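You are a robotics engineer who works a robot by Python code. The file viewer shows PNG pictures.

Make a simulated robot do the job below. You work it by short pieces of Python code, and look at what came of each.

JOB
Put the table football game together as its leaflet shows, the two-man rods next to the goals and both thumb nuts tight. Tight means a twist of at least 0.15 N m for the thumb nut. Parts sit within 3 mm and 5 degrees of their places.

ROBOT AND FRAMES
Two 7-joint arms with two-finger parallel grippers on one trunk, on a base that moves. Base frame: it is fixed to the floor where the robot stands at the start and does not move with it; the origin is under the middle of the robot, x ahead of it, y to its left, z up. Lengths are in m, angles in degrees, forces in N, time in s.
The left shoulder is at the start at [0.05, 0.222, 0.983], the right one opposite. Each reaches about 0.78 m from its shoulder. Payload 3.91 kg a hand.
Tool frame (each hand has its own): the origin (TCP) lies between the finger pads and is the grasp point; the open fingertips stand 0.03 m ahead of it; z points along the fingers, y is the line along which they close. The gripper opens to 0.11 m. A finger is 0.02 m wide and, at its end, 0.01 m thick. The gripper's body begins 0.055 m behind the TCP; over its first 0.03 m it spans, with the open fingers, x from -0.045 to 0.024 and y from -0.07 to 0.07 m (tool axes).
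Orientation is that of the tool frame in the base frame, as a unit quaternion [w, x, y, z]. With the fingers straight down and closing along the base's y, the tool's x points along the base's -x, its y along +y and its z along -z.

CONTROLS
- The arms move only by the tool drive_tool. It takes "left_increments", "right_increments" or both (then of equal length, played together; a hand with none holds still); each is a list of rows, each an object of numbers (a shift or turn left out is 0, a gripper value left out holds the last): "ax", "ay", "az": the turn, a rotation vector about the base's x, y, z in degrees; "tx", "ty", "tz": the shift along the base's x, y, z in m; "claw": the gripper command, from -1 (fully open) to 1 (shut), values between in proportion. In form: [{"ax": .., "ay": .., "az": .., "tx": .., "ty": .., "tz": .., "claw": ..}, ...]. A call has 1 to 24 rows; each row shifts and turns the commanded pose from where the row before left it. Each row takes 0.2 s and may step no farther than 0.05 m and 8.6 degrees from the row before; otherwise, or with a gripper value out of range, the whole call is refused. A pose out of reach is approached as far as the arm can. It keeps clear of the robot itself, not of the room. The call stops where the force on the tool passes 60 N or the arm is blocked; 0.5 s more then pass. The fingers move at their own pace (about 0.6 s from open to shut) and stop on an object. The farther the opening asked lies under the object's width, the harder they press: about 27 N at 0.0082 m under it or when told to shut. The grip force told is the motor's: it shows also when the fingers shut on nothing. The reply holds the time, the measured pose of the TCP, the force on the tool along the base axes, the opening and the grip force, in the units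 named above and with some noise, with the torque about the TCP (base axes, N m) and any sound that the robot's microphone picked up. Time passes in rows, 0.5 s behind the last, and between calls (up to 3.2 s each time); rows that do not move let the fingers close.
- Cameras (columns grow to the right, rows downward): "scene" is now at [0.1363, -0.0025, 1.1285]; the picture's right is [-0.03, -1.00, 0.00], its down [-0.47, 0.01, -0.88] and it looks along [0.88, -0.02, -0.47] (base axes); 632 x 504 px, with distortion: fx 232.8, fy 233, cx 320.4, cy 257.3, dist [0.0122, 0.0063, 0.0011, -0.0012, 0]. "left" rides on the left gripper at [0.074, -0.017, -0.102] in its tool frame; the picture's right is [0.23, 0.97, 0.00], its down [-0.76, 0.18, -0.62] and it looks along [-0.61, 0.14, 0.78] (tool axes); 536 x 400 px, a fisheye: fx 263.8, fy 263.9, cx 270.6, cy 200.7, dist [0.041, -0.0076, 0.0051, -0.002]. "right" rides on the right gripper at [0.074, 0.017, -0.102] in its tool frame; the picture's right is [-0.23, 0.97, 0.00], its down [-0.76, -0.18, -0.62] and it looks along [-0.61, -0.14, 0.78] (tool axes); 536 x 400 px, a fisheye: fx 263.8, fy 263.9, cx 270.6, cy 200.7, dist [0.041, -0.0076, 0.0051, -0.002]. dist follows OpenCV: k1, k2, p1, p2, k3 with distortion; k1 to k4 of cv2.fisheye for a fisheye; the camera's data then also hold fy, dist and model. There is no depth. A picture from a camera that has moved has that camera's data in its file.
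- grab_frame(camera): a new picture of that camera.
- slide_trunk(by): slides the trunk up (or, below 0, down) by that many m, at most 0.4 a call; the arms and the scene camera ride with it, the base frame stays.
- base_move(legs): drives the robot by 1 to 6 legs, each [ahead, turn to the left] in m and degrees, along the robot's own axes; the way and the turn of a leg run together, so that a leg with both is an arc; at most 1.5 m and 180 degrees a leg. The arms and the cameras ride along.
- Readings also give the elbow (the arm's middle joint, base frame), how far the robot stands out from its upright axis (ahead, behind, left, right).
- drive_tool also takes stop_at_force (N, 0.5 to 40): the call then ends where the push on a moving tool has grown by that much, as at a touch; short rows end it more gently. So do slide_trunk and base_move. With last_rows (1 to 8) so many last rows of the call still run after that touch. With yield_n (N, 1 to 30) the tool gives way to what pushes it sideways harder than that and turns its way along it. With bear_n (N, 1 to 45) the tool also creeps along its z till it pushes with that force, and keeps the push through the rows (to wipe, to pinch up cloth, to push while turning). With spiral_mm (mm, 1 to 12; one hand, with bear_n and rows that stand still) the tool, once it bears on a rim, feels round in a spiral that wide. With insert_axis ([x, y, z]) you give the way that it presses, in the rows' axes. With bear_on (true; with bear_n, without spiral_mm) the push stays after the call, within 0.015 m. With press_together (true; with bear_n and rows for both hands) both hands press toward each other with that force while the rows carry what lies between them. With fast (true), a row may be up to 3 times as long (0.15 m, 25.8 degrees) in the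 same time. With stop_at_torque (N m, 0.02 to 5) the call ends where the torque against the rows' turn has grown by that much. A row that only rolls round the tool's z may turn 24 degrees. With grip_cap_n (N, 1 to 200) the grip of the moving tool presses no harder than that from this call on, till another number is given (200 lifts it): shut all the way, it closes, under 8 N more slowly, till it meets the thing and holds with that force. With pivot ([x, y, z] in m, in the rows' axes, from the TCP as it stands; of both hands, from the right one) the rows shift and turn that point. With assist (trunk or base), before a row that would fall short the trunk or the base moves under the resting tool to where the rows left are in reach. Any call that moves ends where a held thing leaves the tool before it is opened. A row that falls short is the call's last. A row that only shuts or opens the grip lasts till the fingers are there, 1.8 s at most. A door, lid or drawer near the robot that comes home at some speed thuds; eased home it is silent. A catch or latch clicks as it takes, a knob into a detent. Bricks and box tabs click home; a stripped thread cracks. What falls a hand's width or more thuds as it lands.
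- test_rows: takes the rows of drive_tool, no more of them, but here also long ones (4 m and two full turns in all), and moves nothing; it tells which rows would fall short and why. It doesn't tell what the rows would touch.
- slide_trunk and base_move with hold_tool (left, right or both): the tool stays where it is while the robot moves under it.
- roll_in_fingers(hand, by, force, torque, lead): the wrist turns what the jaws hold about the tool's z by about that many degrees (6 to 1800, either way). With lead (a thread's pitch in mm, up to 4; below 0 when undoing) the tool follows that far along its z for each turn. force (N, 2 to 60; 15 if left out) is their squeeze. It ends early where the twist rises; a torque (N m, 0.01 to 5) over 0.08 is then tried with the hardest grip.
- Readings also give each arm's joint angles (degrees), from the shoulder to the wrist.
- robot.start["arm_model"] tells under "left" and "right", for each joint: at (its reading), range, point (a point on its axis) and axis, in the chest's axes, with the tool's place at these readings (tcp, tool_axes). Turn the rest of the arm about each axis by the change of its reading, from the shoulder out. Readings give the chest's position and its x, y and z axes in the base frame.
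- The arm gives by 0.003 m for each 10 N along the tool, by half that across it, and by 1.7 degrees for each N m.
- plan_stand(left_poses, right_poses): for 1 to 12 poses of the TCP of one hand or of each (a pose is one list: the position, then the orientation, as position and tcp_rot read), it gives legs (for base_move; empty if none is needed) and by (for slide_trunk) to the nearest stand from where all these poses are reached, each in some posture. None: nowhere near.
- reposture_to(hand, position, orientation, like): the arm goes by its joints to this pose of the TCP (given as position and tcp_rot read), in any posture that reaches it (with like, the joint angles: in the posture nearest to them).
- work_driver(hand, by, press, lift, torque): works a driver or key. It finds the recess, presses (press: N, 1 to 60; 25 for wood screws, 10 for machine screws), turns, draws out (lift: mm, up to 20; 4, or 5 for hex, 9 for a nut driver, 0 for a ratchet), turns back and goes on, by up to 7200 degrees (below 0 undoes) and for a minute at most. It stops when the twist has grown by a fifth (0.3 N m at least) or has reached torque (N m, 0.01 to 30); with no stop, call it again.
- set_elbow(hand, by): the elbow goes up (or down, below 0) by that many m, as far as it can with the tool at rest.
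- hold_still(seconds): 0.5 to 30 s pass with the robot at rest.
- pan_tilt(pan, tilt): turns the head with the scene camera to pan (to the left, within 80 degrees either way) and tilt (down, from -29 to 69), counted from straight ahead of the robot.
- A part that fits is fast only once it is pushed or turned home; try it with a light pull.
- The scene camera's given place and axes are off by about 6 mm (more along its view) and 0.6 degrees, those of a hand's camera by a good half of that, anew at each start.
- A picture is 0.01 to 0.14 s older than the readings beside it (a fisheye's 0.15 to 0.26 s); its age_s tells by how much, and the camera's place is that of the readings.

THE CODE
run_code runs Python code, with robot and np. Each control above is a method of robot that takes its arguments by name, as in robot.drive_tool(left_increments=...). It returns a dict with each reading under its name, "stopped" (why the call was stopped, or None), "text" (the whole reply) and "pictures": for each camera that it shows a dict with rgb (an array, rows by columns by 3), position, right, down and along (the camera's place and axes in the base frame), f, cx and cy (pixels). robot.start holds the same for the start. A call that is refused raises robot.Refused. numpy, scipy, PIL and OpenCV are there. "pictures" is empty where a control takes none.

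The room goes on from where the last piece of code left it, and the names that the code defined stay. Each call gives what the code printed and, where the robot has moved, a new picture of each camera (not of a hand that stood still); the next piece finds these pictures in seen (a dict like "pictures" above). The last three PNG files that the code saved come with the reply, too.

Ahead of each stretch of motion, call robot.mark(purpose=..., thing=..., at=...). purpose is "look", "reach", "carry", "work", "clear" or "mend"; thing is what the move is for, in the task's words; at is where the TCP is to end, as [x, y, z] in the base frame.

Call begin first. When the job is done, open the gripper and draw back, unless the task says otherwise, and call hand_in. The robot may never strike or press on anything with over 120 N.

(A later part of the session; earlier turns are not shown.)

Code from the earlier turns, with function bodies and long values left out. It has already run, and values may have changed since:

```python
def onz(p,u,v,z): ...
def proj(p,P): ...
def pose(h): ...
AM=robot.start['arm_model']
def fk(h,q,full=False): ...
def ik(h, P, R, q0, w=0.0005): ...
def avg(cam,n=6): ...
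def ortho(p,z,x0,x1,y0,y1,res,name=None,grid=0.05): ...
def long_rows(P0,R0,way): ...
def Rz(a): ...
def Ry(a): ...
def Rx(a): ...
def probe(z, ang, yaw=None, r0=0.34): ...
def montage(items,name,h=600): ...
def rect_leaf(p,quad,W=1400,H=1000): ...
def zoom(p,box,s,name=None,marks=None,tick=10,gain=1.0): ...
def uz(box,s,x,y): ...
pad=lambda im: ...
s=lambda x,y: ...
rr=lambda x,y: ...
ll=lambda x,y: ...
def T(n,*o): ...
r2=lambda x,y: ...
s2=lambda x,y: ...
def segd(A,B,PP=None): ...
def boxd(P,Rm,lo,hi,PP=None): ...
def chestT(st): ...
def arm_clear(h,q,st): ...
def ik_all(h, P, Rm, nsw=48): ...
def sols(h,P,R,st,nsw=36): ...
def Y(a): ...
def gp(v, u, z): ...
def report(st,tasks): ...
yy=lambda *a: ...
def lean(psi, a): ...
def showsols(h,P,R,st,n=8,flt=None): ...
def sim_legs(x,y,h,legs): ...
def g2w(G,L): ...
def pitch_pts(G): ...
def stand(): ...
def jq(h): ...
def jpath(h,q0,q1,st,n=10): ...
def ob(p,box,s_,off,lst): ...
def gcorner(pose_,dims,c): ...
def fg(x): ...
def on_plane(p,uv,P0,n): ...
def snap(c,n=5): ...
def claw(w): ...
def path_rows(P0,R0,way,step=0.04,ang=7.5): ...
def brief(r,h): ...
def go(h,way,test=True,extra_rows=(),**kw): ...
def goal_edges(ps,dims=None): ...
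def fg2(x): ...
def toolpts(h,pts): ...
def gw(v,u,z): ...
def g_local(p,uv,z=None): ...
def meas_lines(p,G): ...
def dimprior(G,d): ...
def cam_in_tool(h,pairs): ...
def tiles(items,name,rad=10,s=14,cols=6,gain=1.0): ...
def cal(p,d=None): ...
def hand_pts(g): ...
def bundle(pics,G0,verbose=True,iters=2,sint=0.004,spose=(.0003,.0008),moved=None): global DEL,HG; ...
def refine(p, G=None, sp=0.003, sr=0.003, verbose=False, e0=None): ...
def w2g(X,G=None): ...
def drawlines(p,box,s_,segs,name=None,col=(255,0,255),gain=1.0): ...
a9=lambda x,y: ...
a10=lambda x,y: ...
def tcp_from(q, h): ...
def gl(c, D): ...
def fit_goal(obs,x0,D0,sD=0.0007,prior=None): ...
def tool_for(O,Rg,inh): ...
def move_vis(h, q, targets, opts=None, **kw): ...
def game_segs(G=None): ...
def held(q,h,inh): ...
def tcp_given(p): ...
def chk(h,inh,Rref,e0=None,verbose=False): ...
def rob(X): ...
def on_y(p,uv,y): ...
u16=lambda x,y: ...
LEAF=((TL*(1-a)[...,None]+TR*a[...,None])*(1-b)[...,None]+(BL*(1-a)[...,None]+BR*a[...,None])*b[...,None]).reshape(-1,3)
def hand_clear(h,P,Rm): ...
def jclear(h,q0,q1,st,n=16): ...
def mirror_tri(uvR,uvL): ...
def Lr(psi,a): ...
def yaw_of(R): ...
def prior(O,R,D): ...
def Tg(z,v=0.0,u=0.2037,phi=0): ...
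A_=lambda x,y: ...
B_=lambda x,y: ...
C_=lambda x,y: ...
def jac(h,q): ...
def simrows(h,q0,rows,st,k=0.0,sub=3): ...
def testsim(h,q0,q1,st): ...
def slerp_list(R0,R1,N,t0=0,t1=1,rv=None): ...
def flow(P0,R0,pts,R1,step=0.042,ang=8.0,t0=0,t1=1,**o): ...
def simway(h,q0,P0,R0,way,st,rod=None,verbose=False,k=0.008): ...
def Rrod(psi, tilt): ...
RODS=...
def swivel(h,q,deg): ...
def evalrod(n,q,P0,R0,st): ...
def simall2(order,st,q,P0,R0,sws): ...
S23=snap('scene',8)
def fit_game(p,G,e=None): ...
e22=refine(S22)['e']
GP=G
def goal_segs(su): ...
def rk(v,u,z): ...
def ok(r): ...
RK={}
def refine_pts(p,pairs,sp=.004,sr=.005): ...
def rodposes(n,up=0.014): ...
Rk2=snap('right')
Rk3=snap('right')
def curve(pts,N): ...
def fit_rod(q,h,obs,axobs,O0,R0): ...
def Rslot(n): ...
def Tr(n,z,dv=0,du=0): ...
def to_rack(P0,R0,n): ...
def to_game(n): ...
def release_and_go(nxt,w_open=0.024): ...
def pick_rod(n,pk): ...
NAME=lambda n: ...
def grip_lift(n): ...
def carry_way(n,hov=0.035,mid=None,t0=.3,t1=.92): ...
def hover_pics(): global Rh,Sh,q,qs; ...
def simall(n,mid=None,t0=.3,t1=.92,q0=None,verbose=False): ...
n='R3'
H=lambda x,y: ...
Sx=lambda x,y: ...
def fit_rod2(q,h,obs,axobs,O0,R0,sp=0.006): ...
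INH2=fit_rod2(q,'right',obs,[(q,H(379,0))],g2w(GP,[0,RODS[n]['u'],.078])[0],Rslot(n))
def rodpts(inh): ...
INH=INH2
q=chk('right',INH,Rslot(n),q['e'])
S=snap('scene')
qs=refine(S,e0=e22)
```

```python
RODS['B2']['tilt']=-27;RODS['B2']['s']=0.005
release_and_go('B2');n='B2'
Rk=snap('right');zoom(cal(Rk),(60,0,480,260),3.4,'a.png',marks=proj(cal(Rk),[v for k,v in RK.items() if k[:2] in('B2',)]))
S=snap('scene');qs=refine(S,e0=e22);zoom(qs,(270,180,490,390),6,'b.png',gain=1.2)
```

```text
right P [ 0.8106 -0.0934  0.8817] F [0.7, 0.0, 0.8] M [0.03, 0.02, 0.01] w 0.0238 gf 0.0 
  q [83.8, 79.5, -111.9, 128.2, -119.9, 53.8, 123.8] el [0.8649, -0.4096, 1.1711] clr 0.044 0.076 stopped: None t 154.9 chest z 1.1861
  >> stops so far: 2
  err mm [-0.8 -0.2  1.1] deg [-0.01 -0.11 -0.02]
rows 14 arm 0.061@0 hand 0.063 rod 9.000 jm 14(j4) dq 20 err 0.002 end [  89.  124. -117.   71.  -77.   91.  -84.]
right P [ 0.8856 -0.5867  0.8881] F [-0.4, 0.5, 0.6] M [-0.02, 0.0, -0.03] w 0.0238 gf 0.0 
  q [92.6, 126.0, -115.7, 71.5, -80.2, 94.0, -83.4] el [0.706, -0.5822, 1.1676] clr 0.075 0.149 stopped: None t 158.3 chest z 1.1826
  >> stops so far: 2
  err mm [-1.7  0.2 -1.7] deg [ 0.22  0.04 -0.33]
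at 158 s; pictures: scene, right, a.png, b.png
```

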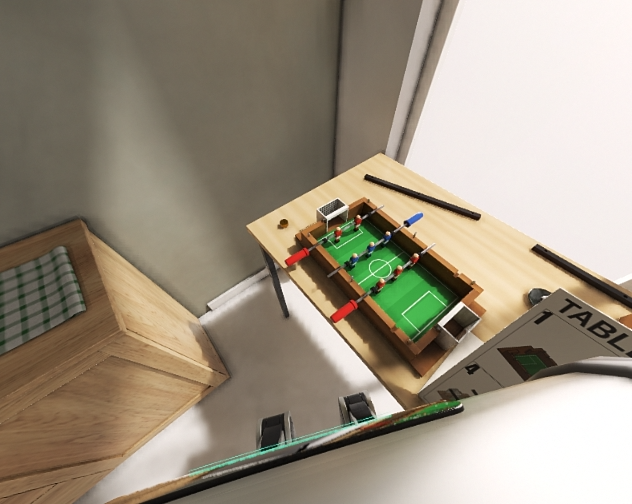

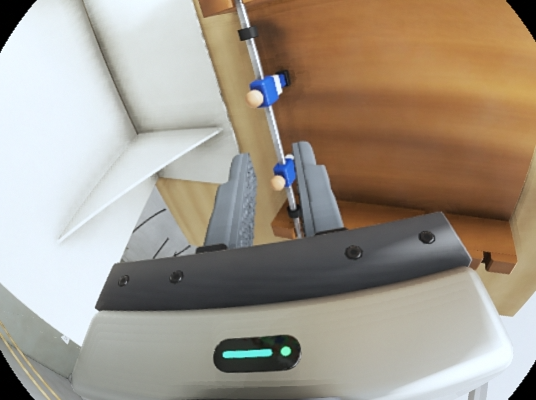

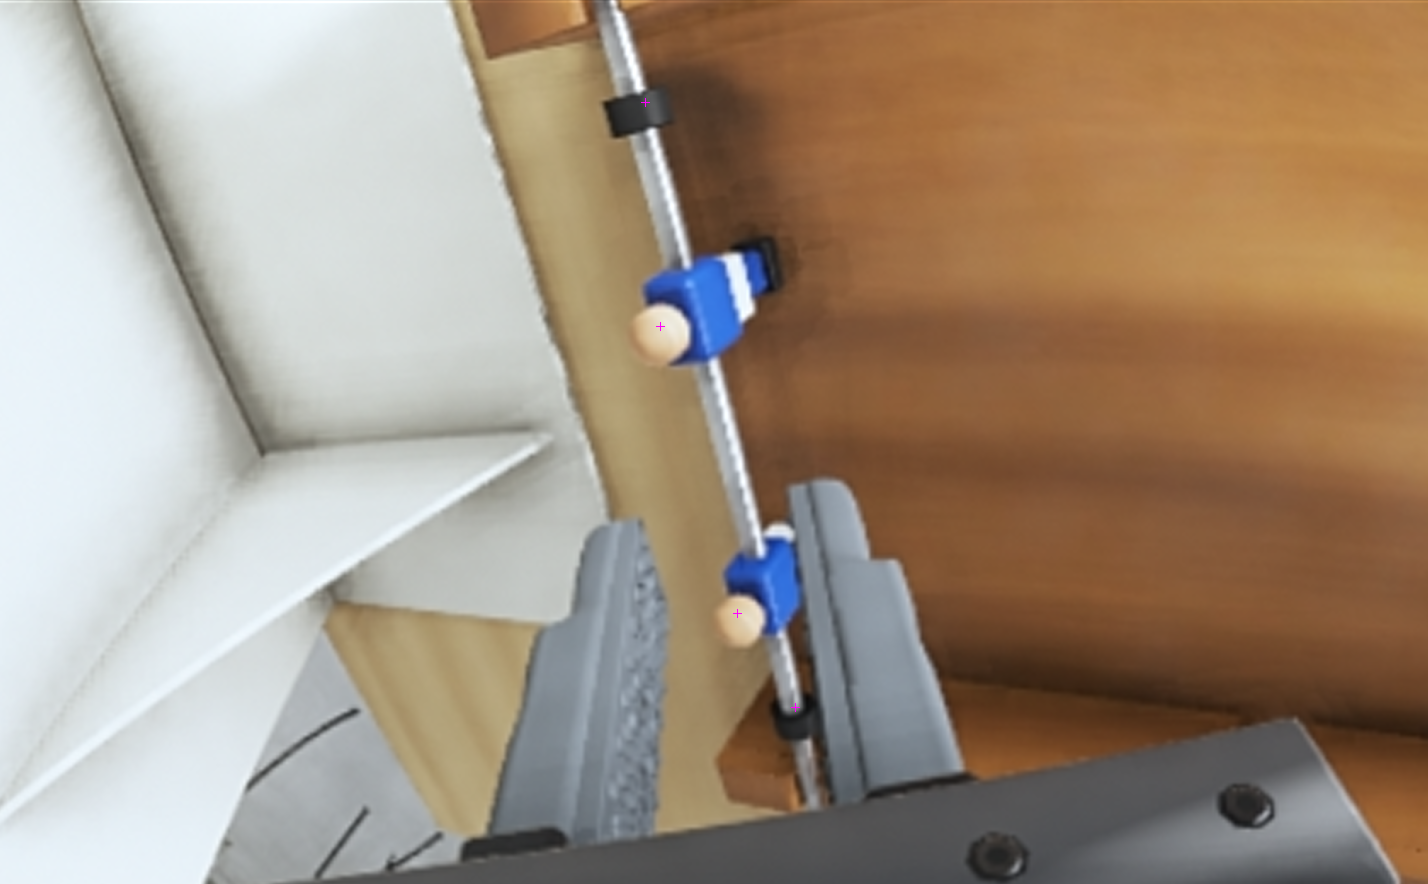

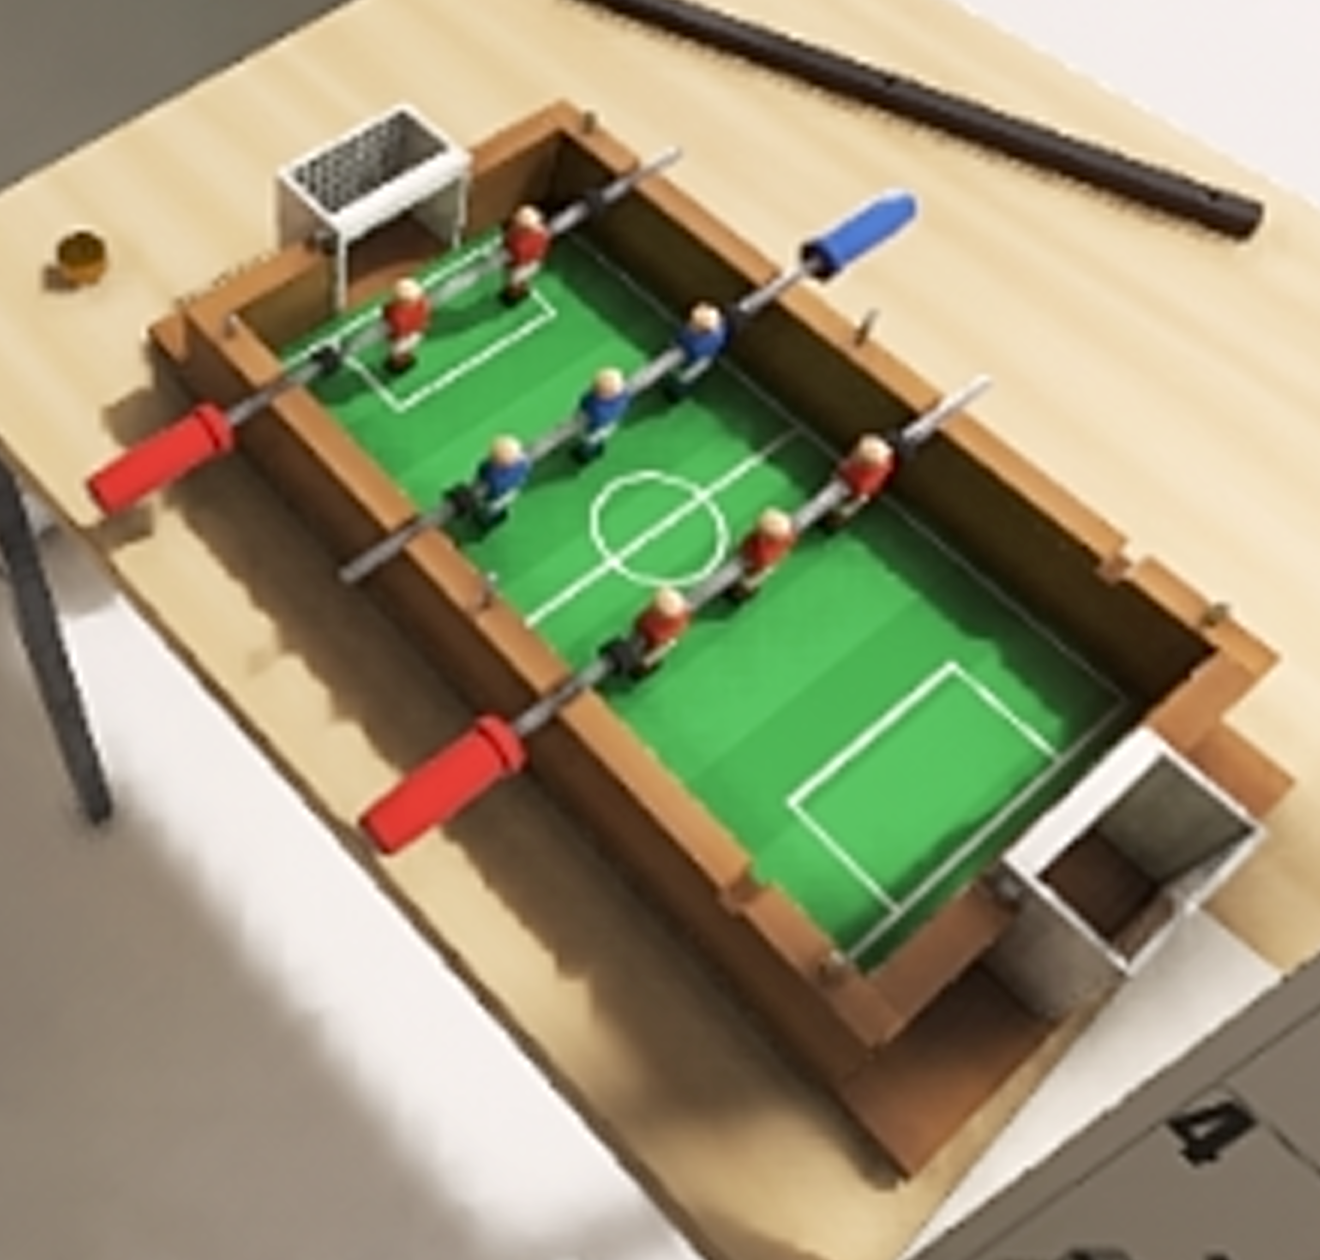

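```python
pick_rod('B2',{'B2 c1':(638,113),'B2 h1':(661,334),'B2 h2':(740,620),'B2 c2':(795,716)})
```

```text
res [ 1.2 -0.4 -0.6  0.5 -0.6  0.3  0.3 -0.6] shift [ 0.6  1.1 -0.4] [-0.04 -0.15 -0.41]
right P [ 0.8529 -0.5853  0.8226] F [-0.1, -0.4, -0.5] M [-0.04, 0.02, 0.02] w 0.0238 gf 0.0 
  q [100.6, 128.0, -130.1, 72.4, -83.2, 85.0, -83.5] el [0.6972, -0.5834, 1.1438] clr 0.037 0.151 stopped: None t 159.8 chest z 1.1872
  >> stops so far: 2
  err mm [0.6 0.4 1.3] deg [-0.2   0.16  0.41]
at 160 s; pictures: scene, right, a.png
```

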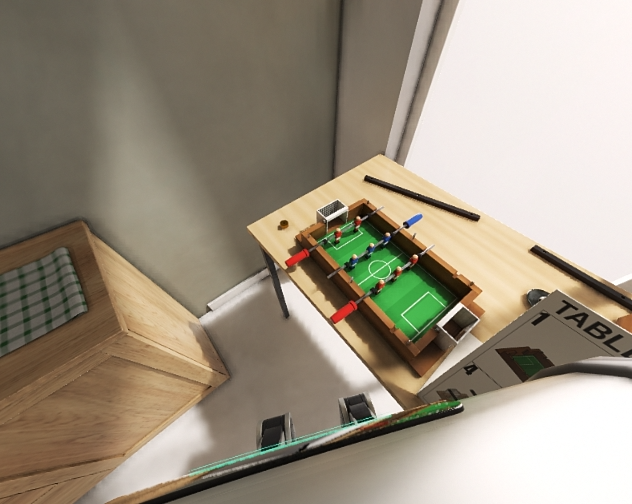

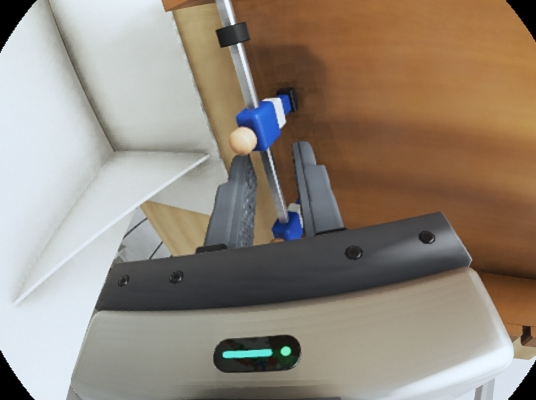

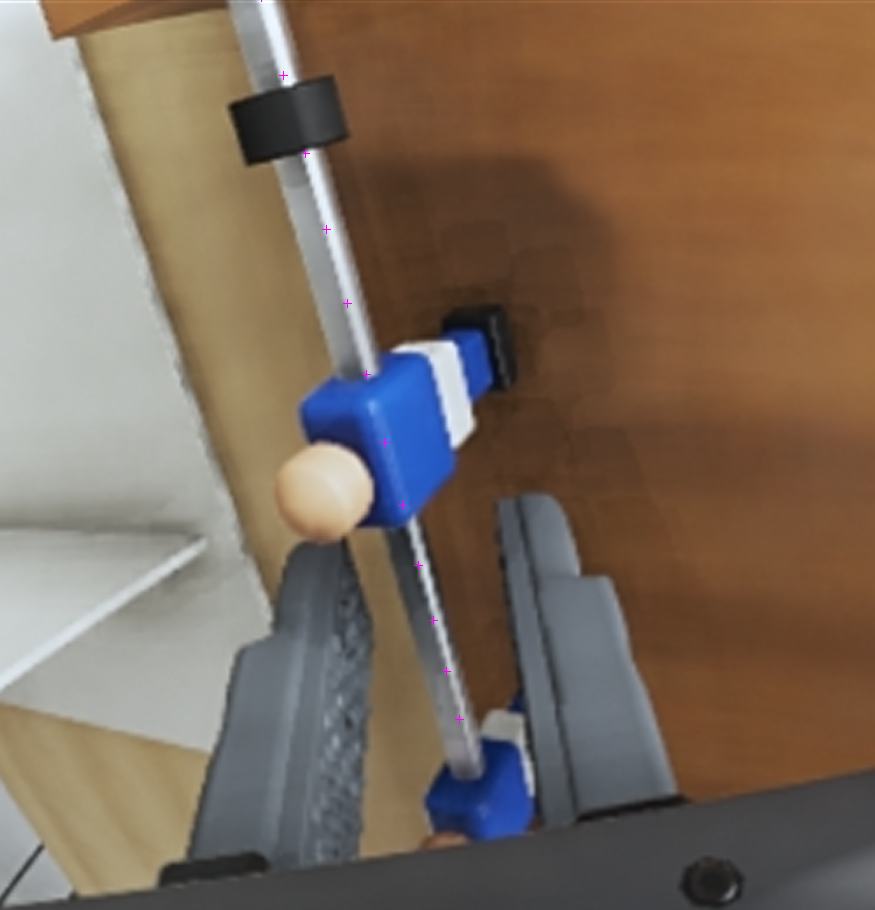

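```python
grip_lift(n)
seg=rodposes(n)[4]
for mid,t0,t1 in[(None,.3,.92),([rk(.19,-.40,.94),rk(.17,-.22,.955),rk(.07,-.13,.945)],.25,.88)]:
    cw=carry_way(n,mid=mid,t0=t0,t1=t1);q4=simway('right',jq('right'),*pose('right'),cw,stand(),rod=seg)
    simway('right',q4,cw[-1][0],cw[-1][1],[(rodposes(n)[2],rodposes(n)[3],{})],stand(),rod=seg)
```

```text
right P [ 0.853  -0.5847  0.8912] F [0.8, 0.3, -1.2] M [0.07, -0.01, -0.01] w 0.005 gf 27.2 
  q [89.9, 132.0, -114.6, 80.6, -81.3, 92.7, -81.5] el [0.6775, -0.5925, 1.1792] clr 0.072 0.117 stopped: None t 161.7 chest z 1.1862
  >> stops so far: 2
rows 18 arm 0.067@17 hand 0.074 rod 0.095 jm 11(j6) dq 11 err 0.003 end [  79.   59. -109.  115.  -93.   89.  -56.]
rows 1 arm 0.057@0 hand 0.086 rod 0.098 jm 30(j6) dq 4 err 0.003 end [  75.   56. -110.  111.  -96.   85.  -57.]
rows 18 arm 0.064@17 hand 0.076 rod 0.095 jm 12(j6) dq 7 err 0.003 end [  76.   59. -106.  115.  -94.   91.  -56.]
rows 1 arm 0.054@0 hand 0.086 rod 0.098 jm 28(j6) dq 4 err 0.003 end [  72.   57. -107.  111.  -97.   87.  -57.]
at 162 s; pictures: scene, right
```

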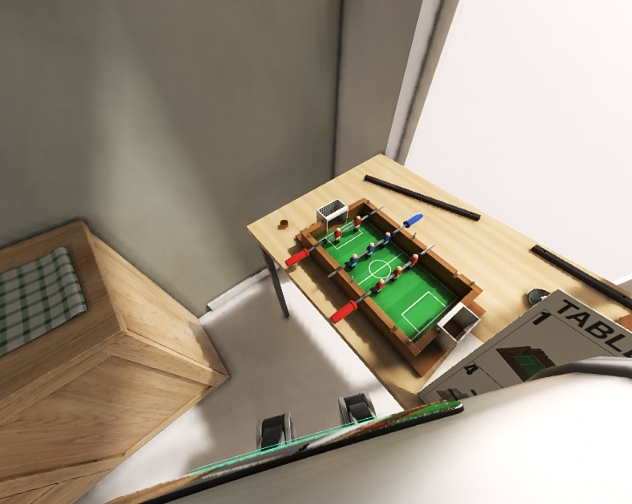

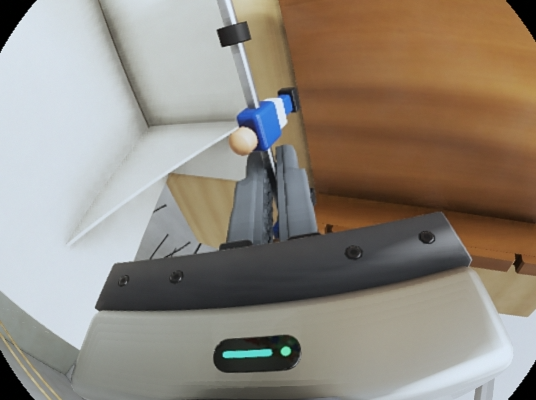

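```python
ok(go('right',cw));hover_pics()
```

```text
right P [ 0.7624 -0.1492  0.8594] F [0.6, 0.4, -1.7] M [0.03, 0.08, -0.03] w 0.005 gf 26.9 
  q [79.1, 58.6, -109.3, 115.1, -92.4, 89.2, -56.3] el [0.8834, -0.3044, 1.1487] clr 0.068 0.082 stopped: None t 165.7 chest z 1.186
  >> stops so far: 2
  err mm [-0.8 -2.4  0.2] deg [-0.14  0.13 -0.13]
refine n 49 rms 0.16 shift(world) mm [-3.   3.1  7.2] rot [-0.24 -0.05  0.19]
refine n 38 rms 0.08 shift(world) mm [ 1.4  4.1 -1.4] rot [ 0.08 -0.01  0.01]
at 166 s; pictures: scene, right, a.png, b.png
```

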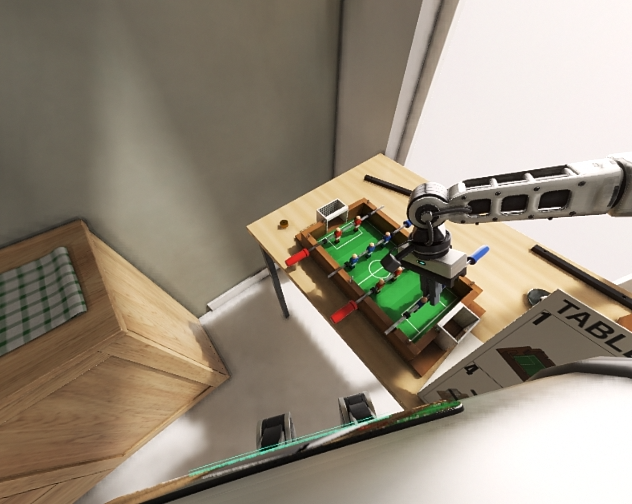

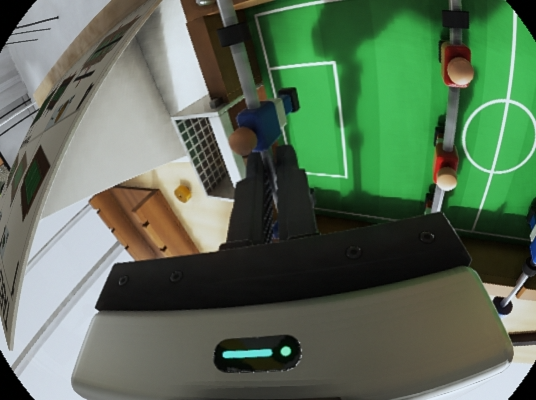

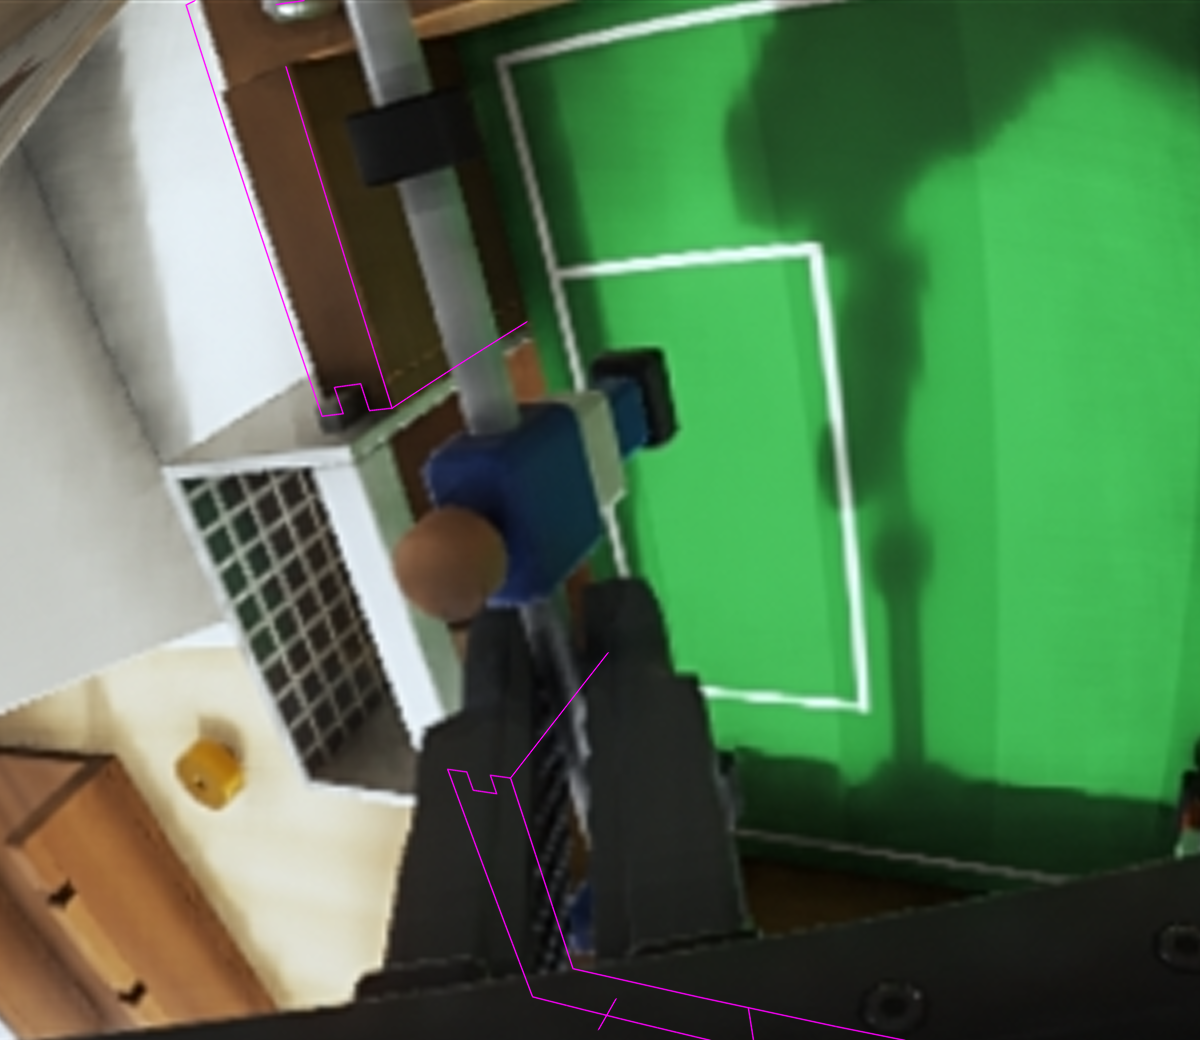

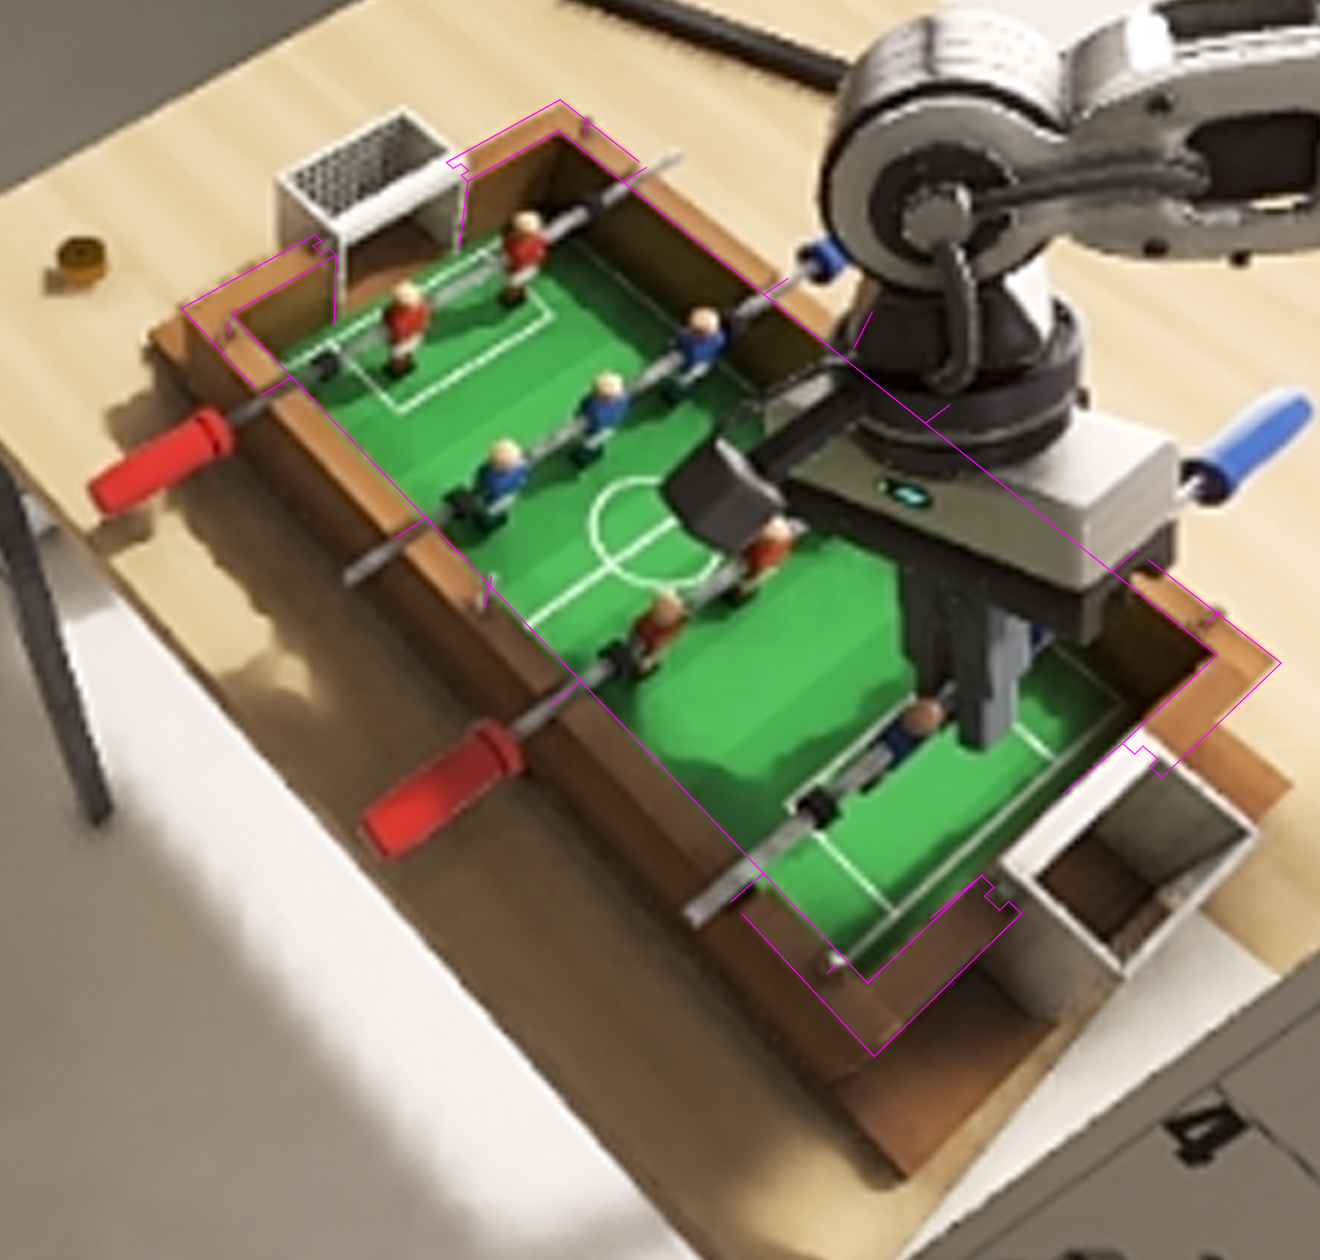

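```python
QB2h=q
obs=[(q,H(414,137),[.08,0,0],1.0),(q,H(450,564),[.036,0,.016],1.0),
(qs,Sx(694,915),[.14,0,0],1.0),(qs,Sx(817,808),[.08,0,0],1.0),(qs,Sx(926,715),[.036,0,.016],1.0),(qs,Sx(1207,478),[-.138,0,0],1.5),(qs,Sx(1303,403),[-.2,0,0],2.0)]
INH=fit_rod2(q,'right',obs,[(q,H(376,0))],g2w(GP,[0,RODS[n]['u'],.078])[0],Rslot(n))
print('nut2',onz(q,*H(209,773),0.763))
```

```text
res [ 0.3 -0.3 -0.  -0.4  0.4  0.5  1.5 -0.5  0.7 -1.2  0.7 -0.7  0.2 -0.8  0.1 -0.3 -0.3 -0.6]
rod in game mm [  -3.2 -134.5   84.7] rot(own axes) [ 1.43 -0.12  0.09] in tool [-5.5 -0.2 15.1] [ 1.     -0.002  -0.0034]
nut2 [ 0.8355 -0.4012  0.763 ]
at 166 s; pictures: none, as the robot has not moved
```

```python
ok(move_vis('right',q,[Tr(n,.069),Tr(n,.054)],[dict(n=2),dict(n=2)]))
q=chk('right',INH,Rslot(n),q['e'])
drawlines(q,(130,0,430,260),4,game_segs(),'a.png')
```

```text
right P [ 0.7669 -0.149   0.8299] F [-0.6, 0.9, -1.7] M [-0.01, 0.08, 0.01] w 0.005 gf 27.0 
  q [75.6, 57.9, -110.4, 112.3, -96.3, 84.8, -57.3] el [0.8816, -0.3006, 1.1345] clr 0.058 0.085 stopped: None t 166.9 chest z 1.186
  >> stops so far: 2
  err mm [1.5 1.6 1. ] deg [ 0.08 -0.15 -0.06]
held in game mm [   1.  -133.9   49.7] [0.2  0.02 0.09] n 32
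at 167 s; pictures: scene, right, a.png
```

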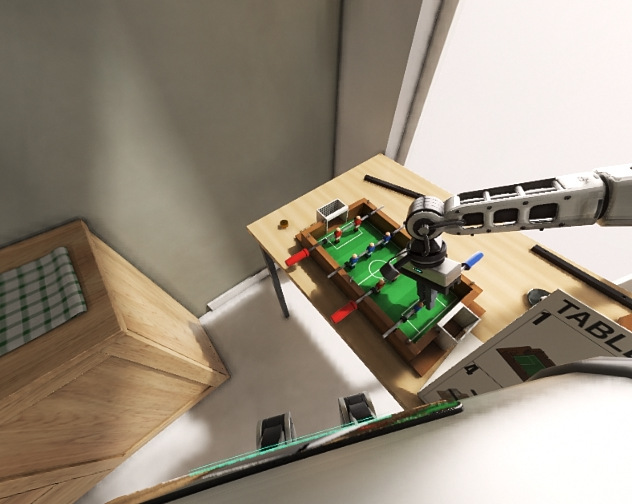

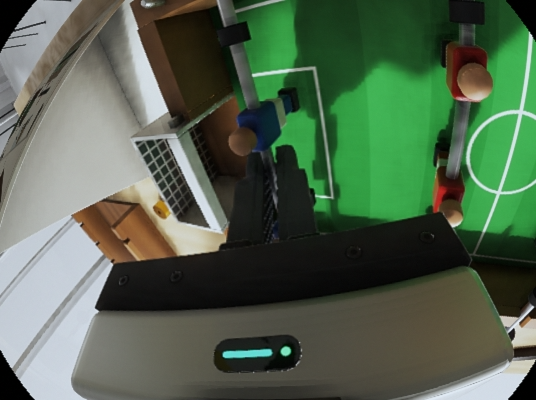

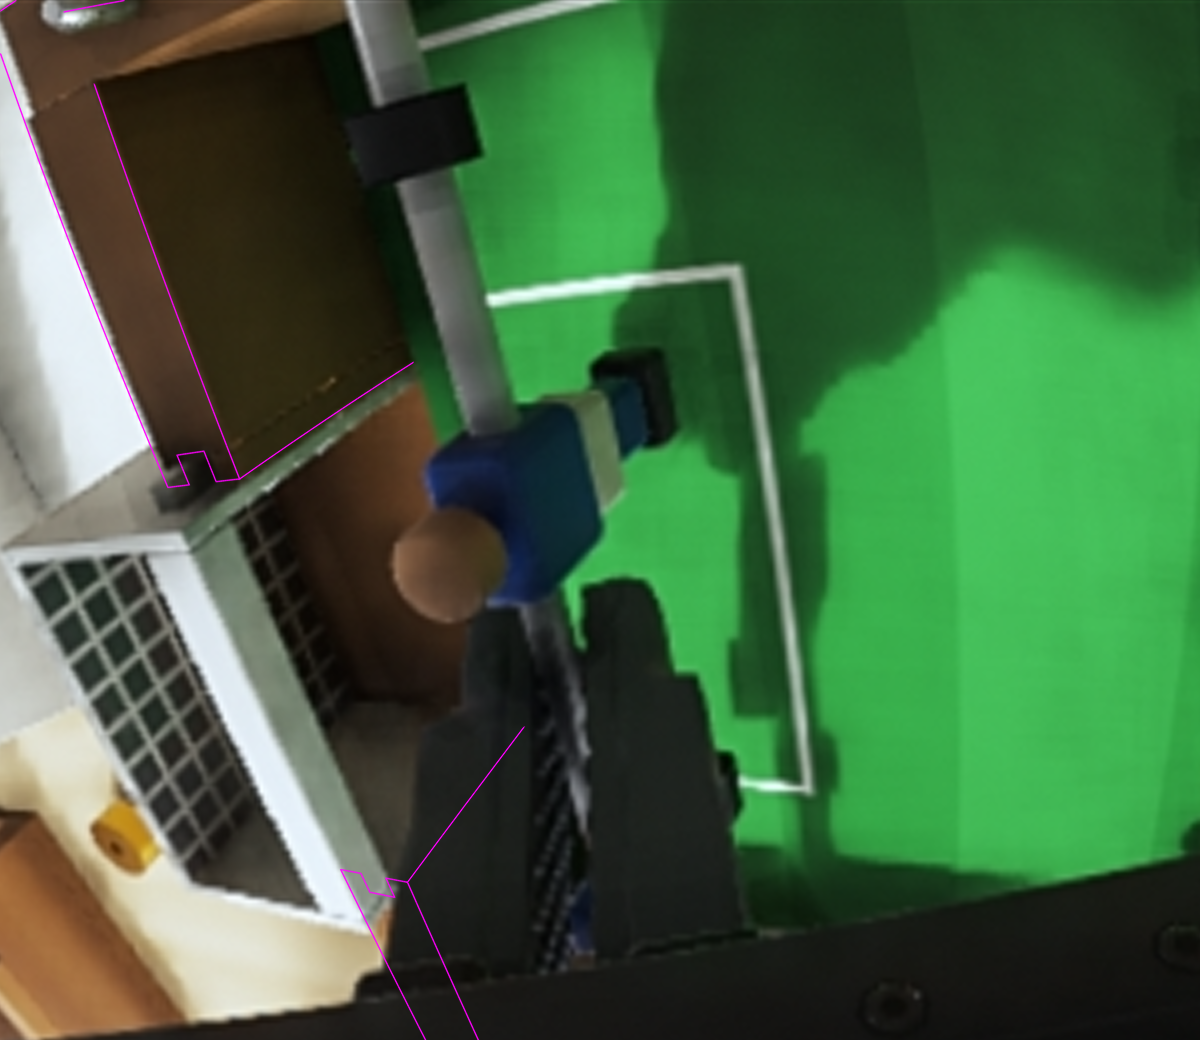

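```python
r=move_vis('right',q,[Tr(n,.046),Tr(n,.036)],[dict(n=2),dict(n=5)],stop_at_force=2.5)
q=chk('right',INH,Rslot(n),q['e'])
S=snap('scene');qs=refine(S,e0=e22);zoom(qs,(270,180,490,390),6,'b.png',gain=1.2)
```

```text
right P [ 0.7655 -0.1496  0.8218] F [-0.2, -0.4, -0.7] M [0.0, -0.02, 0.06] w 0.005 gf 27.1 
  q [74.7, 57.3, -110.7, 111.8, -97.2, 84.1, -57.0] el [0.8776, -0.3014, 1.1338] clr 0.055 0.085 stopped: stopped in row 5 (right hand): the force on the tool changed by as much as was asked; the commanded pose now lies on the row's line, as far along as the tool got t 168.4 chest z 1.186
  >> stops so far: 2
  >> stopped in row 5 (right hand): the force on the tool changed by as much as was asked; the commanded pose now lies on the row's line, as far along as the tool got
  err mm [-0.2  0.3  5.6] deg [ 0.18 -0.21  0.26]
held in game mm [  -0.2 -135.    39.6] [ 0.46 -0.25  0.22] n 28
at 168 s; pictures: scene, right, b.png
```

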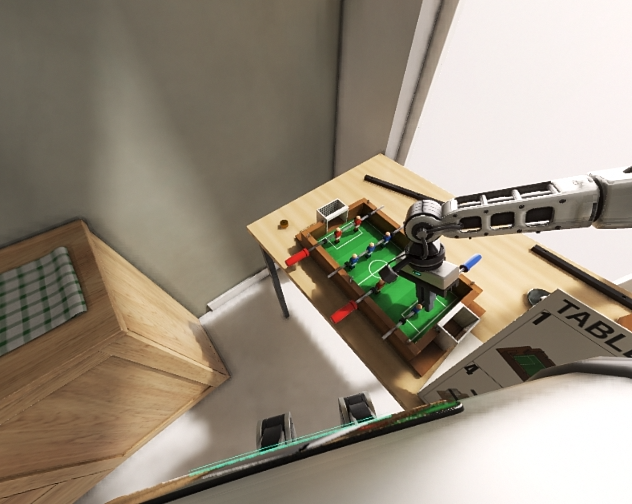

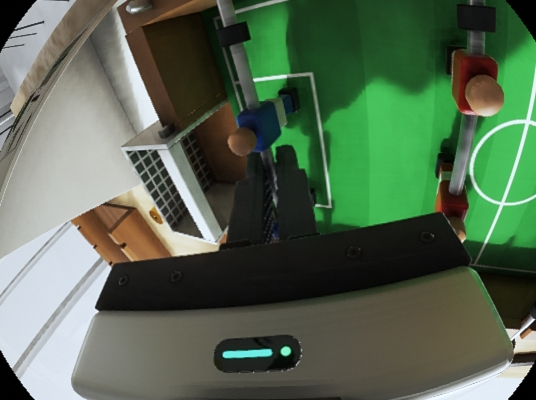

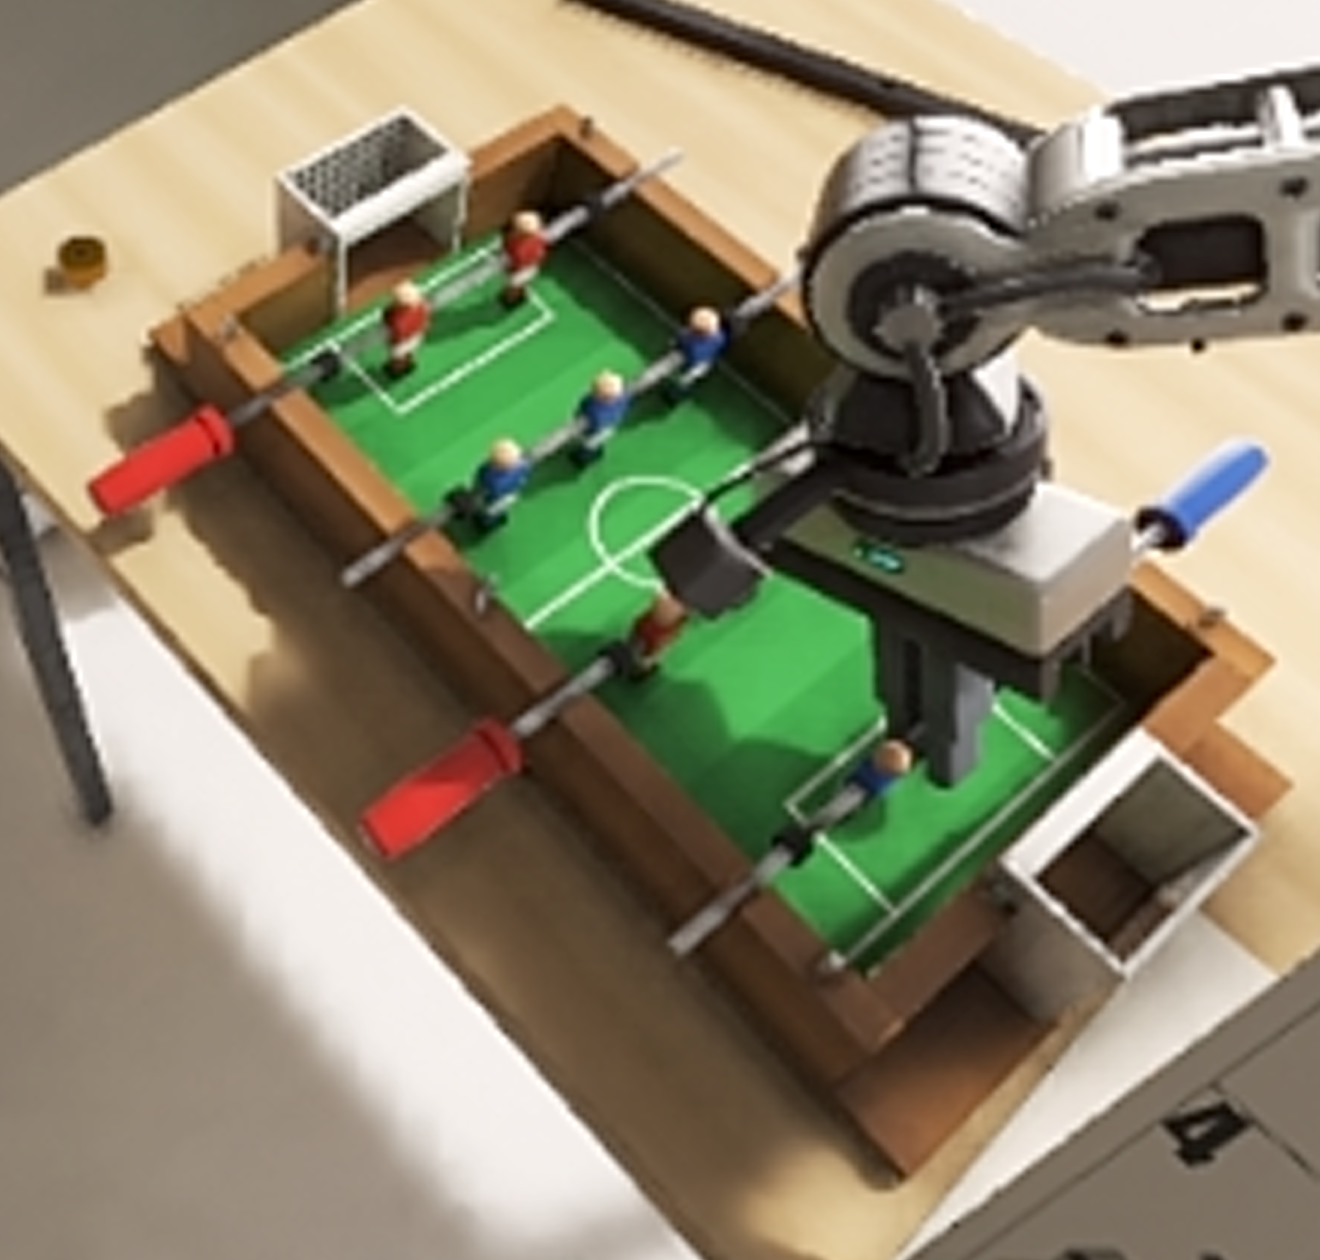

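```python
print(stand(),LEAF.shape,LEAF.min(0),LEAF.max(0));print(AM['right']['range']);print(AM['left']['range'])
c,Rc=chestT(stand());print([ (c+Rc@x).round(3) for x in fk('right',jq('right'),True)[2]])
```

```text
(0.3735, -0.2237, 55.8, 1.186) (1408, 3) [ 0.5541 -0.6737  0.757 ] [ 0.757  -0.2422  1.0203]
[[-66.0, 170.0], [-23.0, 147.0], [-147.0, 147.0], [2.0, 144.0], [-164.0, 164.0], [-115.0, 115.0], [-172.0, 172.0]]
[[-66.0, 170.0], [-23.0, 147.0], [-147.0, 147.0], [2.0, 144.0], [-164.0, 164.0], [-115.0, 115.0], [-172.0, 172.0]]
[array([ 0.532, -0.271,  1.186]), array([ 0.585, -0.307,  1.186]), array([ 0.674, -0.311,  1.173]), array([ 0.879, -0.303,  1.133]), array([ 0.859, -0.225,  1.084]), array([ 0.779, -0.07 ,  0.994]), array([ 0.776, -0.093,  0.945])]
at 168 s; pictures: none, as the robot has not moved
```

```python
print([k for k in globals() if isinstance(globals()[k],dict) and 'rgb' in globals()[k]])
S=snap('scene',5);qs=refine(S,e0=e22)
zoom(qs,(350,160,490,235),9,'a.png',gain=1.5);zoom(qs,(510,230,632,330),9,'b.png',gain=1.5)
```

```text
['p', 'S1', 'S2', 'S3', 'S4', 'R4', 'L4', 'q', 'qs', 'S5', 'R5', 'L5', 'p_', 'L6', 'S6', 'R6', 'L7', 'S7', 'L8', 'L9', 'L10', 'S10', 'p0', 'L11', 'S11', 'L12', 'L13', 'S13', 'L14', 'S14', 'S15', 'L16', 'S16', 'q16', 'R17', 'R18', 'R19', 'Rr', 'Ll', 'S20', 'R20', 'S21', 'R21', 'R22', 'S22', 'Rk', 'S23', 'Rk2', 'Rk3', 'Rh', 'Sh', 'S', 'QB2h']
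at 168 s; pictures: a.png, b.png
```

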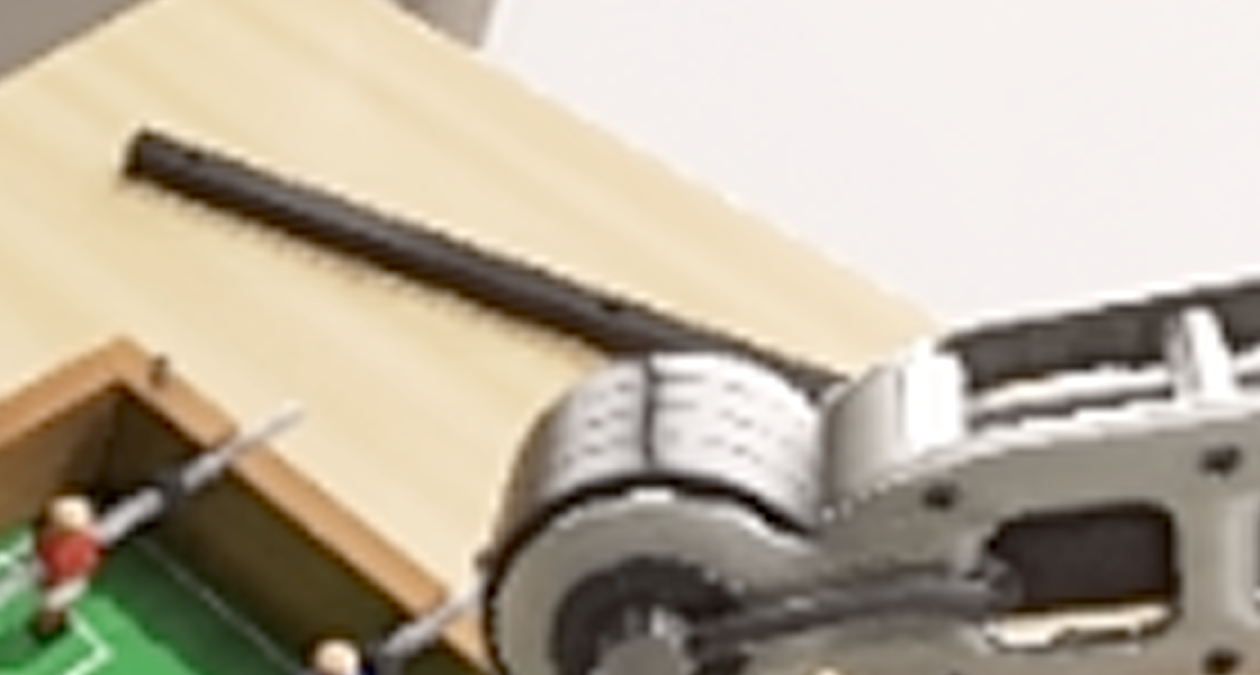

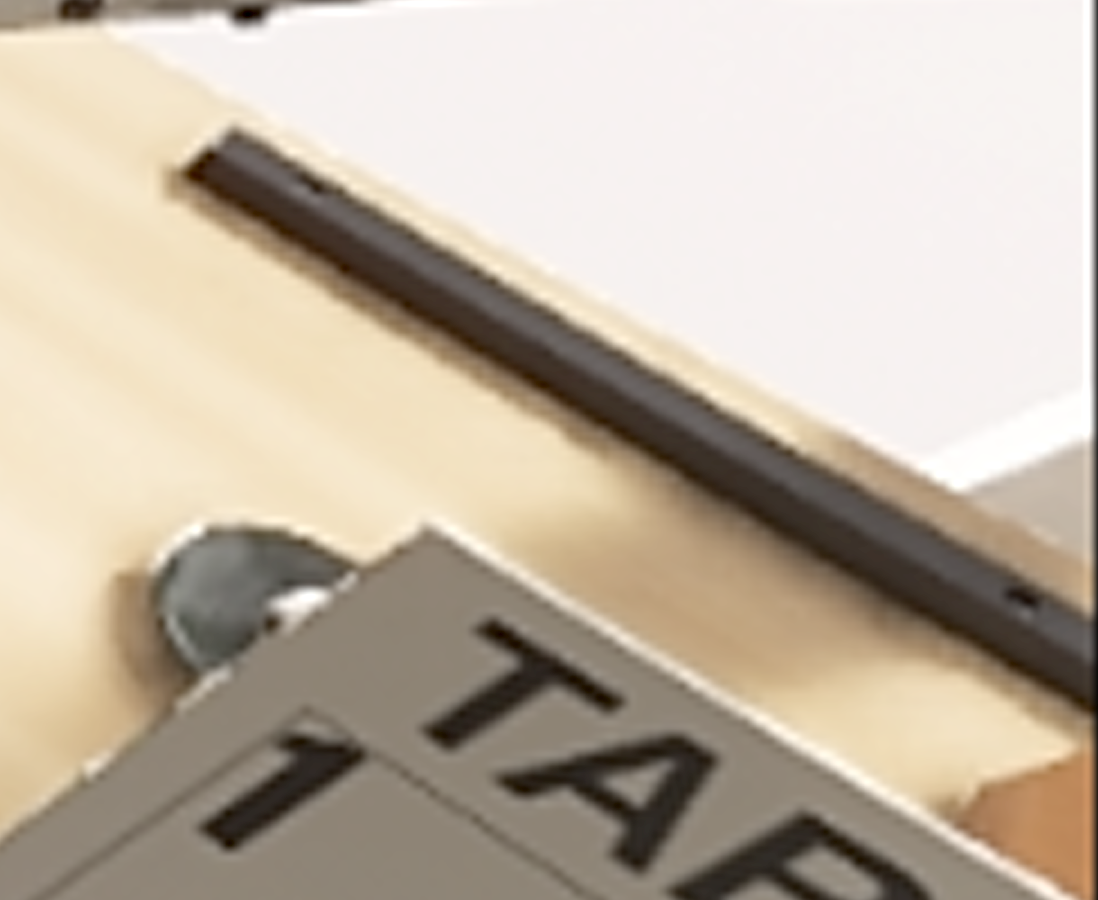

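```python
B=lambda x,y:uz((510,230),9,x,y);A=lambda x,y:uz((350,160),9,x,y)
ZT=0.7565
b=onz(qs,*B(185,175),ZT);print('bottom near corner',b)
for h in(.008,.010,.012,.014,.016):
    print(h,(proj(qs,[b+[0,0,h]])[0]-[510,230])*9,'top near',onz(qs,*B(212,149),ZT+h).round(4),'top far',onz(qs,*B(238,127),ZT+h).round(4),'holes',onz(qs,*B(314,186),ZT+h).round(4),onz(qs,*B(1022,596),ZT+h).round(4),'A',onz(qs,*A(192,158),ZT+h).round(4),onz(qs,*A(611,306),ZT+h).round(4))
p=cal(Rk2);zoom(p,(380,0,536,260),4,'a.png',gain=2)
p=cal(Rk3);zoom(p,(380,0,536,260),4,'b.png',gain=2)
p=cal(S23);zoom(p,(350,160,490,235),9,'c.png',gain=1.5)
```

```text
bottom near corner [ 1.1437 -0.2909  0.7565]
0.008 [204.4187 159.6193] top near [ 1.1498 -0.2913  0.7645] top far [ 1.1646 -0.2944  0.7645] holes [ 1.1551 -0.3178  0.7645] [ 1.1285 -0.4869  0.7645] A [1.0925 0.2258 0.7645] [1.1279 0.058  0.7645]
0.01 [209.3387 155.7244] top near [ 1.1471 -0.2907  0.7665] top far [ 1.1619 -0.2938  0.7665] holes [ 1.1524 -0.3171  0.7665] [ 1.1259 -0.4856  0.7665] A [1.09   0.2245 0.7665] [1.1254 0.0573 0.7665]
0.012 [214.2852 151.8093] top near [ 1.1444 -0.2901  0.7685] top far [ 1.1592 -0.2931  0.7685] holes [ 1.1497 -0.3164  0.7685] [ 1.1233 -0.4842  0.7685] A [1.0876 0.2231 0.7685] [1.1228 0.0565 0.7685]
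0.014 [219.2586 147.8739] top near [ 1.1418 -0.2895  0.7705] top far [ 1.1564 -0.2925  0.7705] holes [ 1.147  -0.3157  0.7705] [ 1.1207 -0.4829  0.7705] A [1.0851 0.2218 0.7705] [1.1202 0.0558 0.7705]
0.016 [224.259 143.918] top near [ 1.1391 -0.2889  0.7725] top far [ 1.1537 -0.2919  0.7725] holes [ 1.1443 -0.315   0.7725] [ 1.1181 -0.4815  0.7725] A [1.0827 0.2204 0.7725] [1.1176 0.0551 0.7725]
at 168 s; pictures: a.png, b.png, c.png
```

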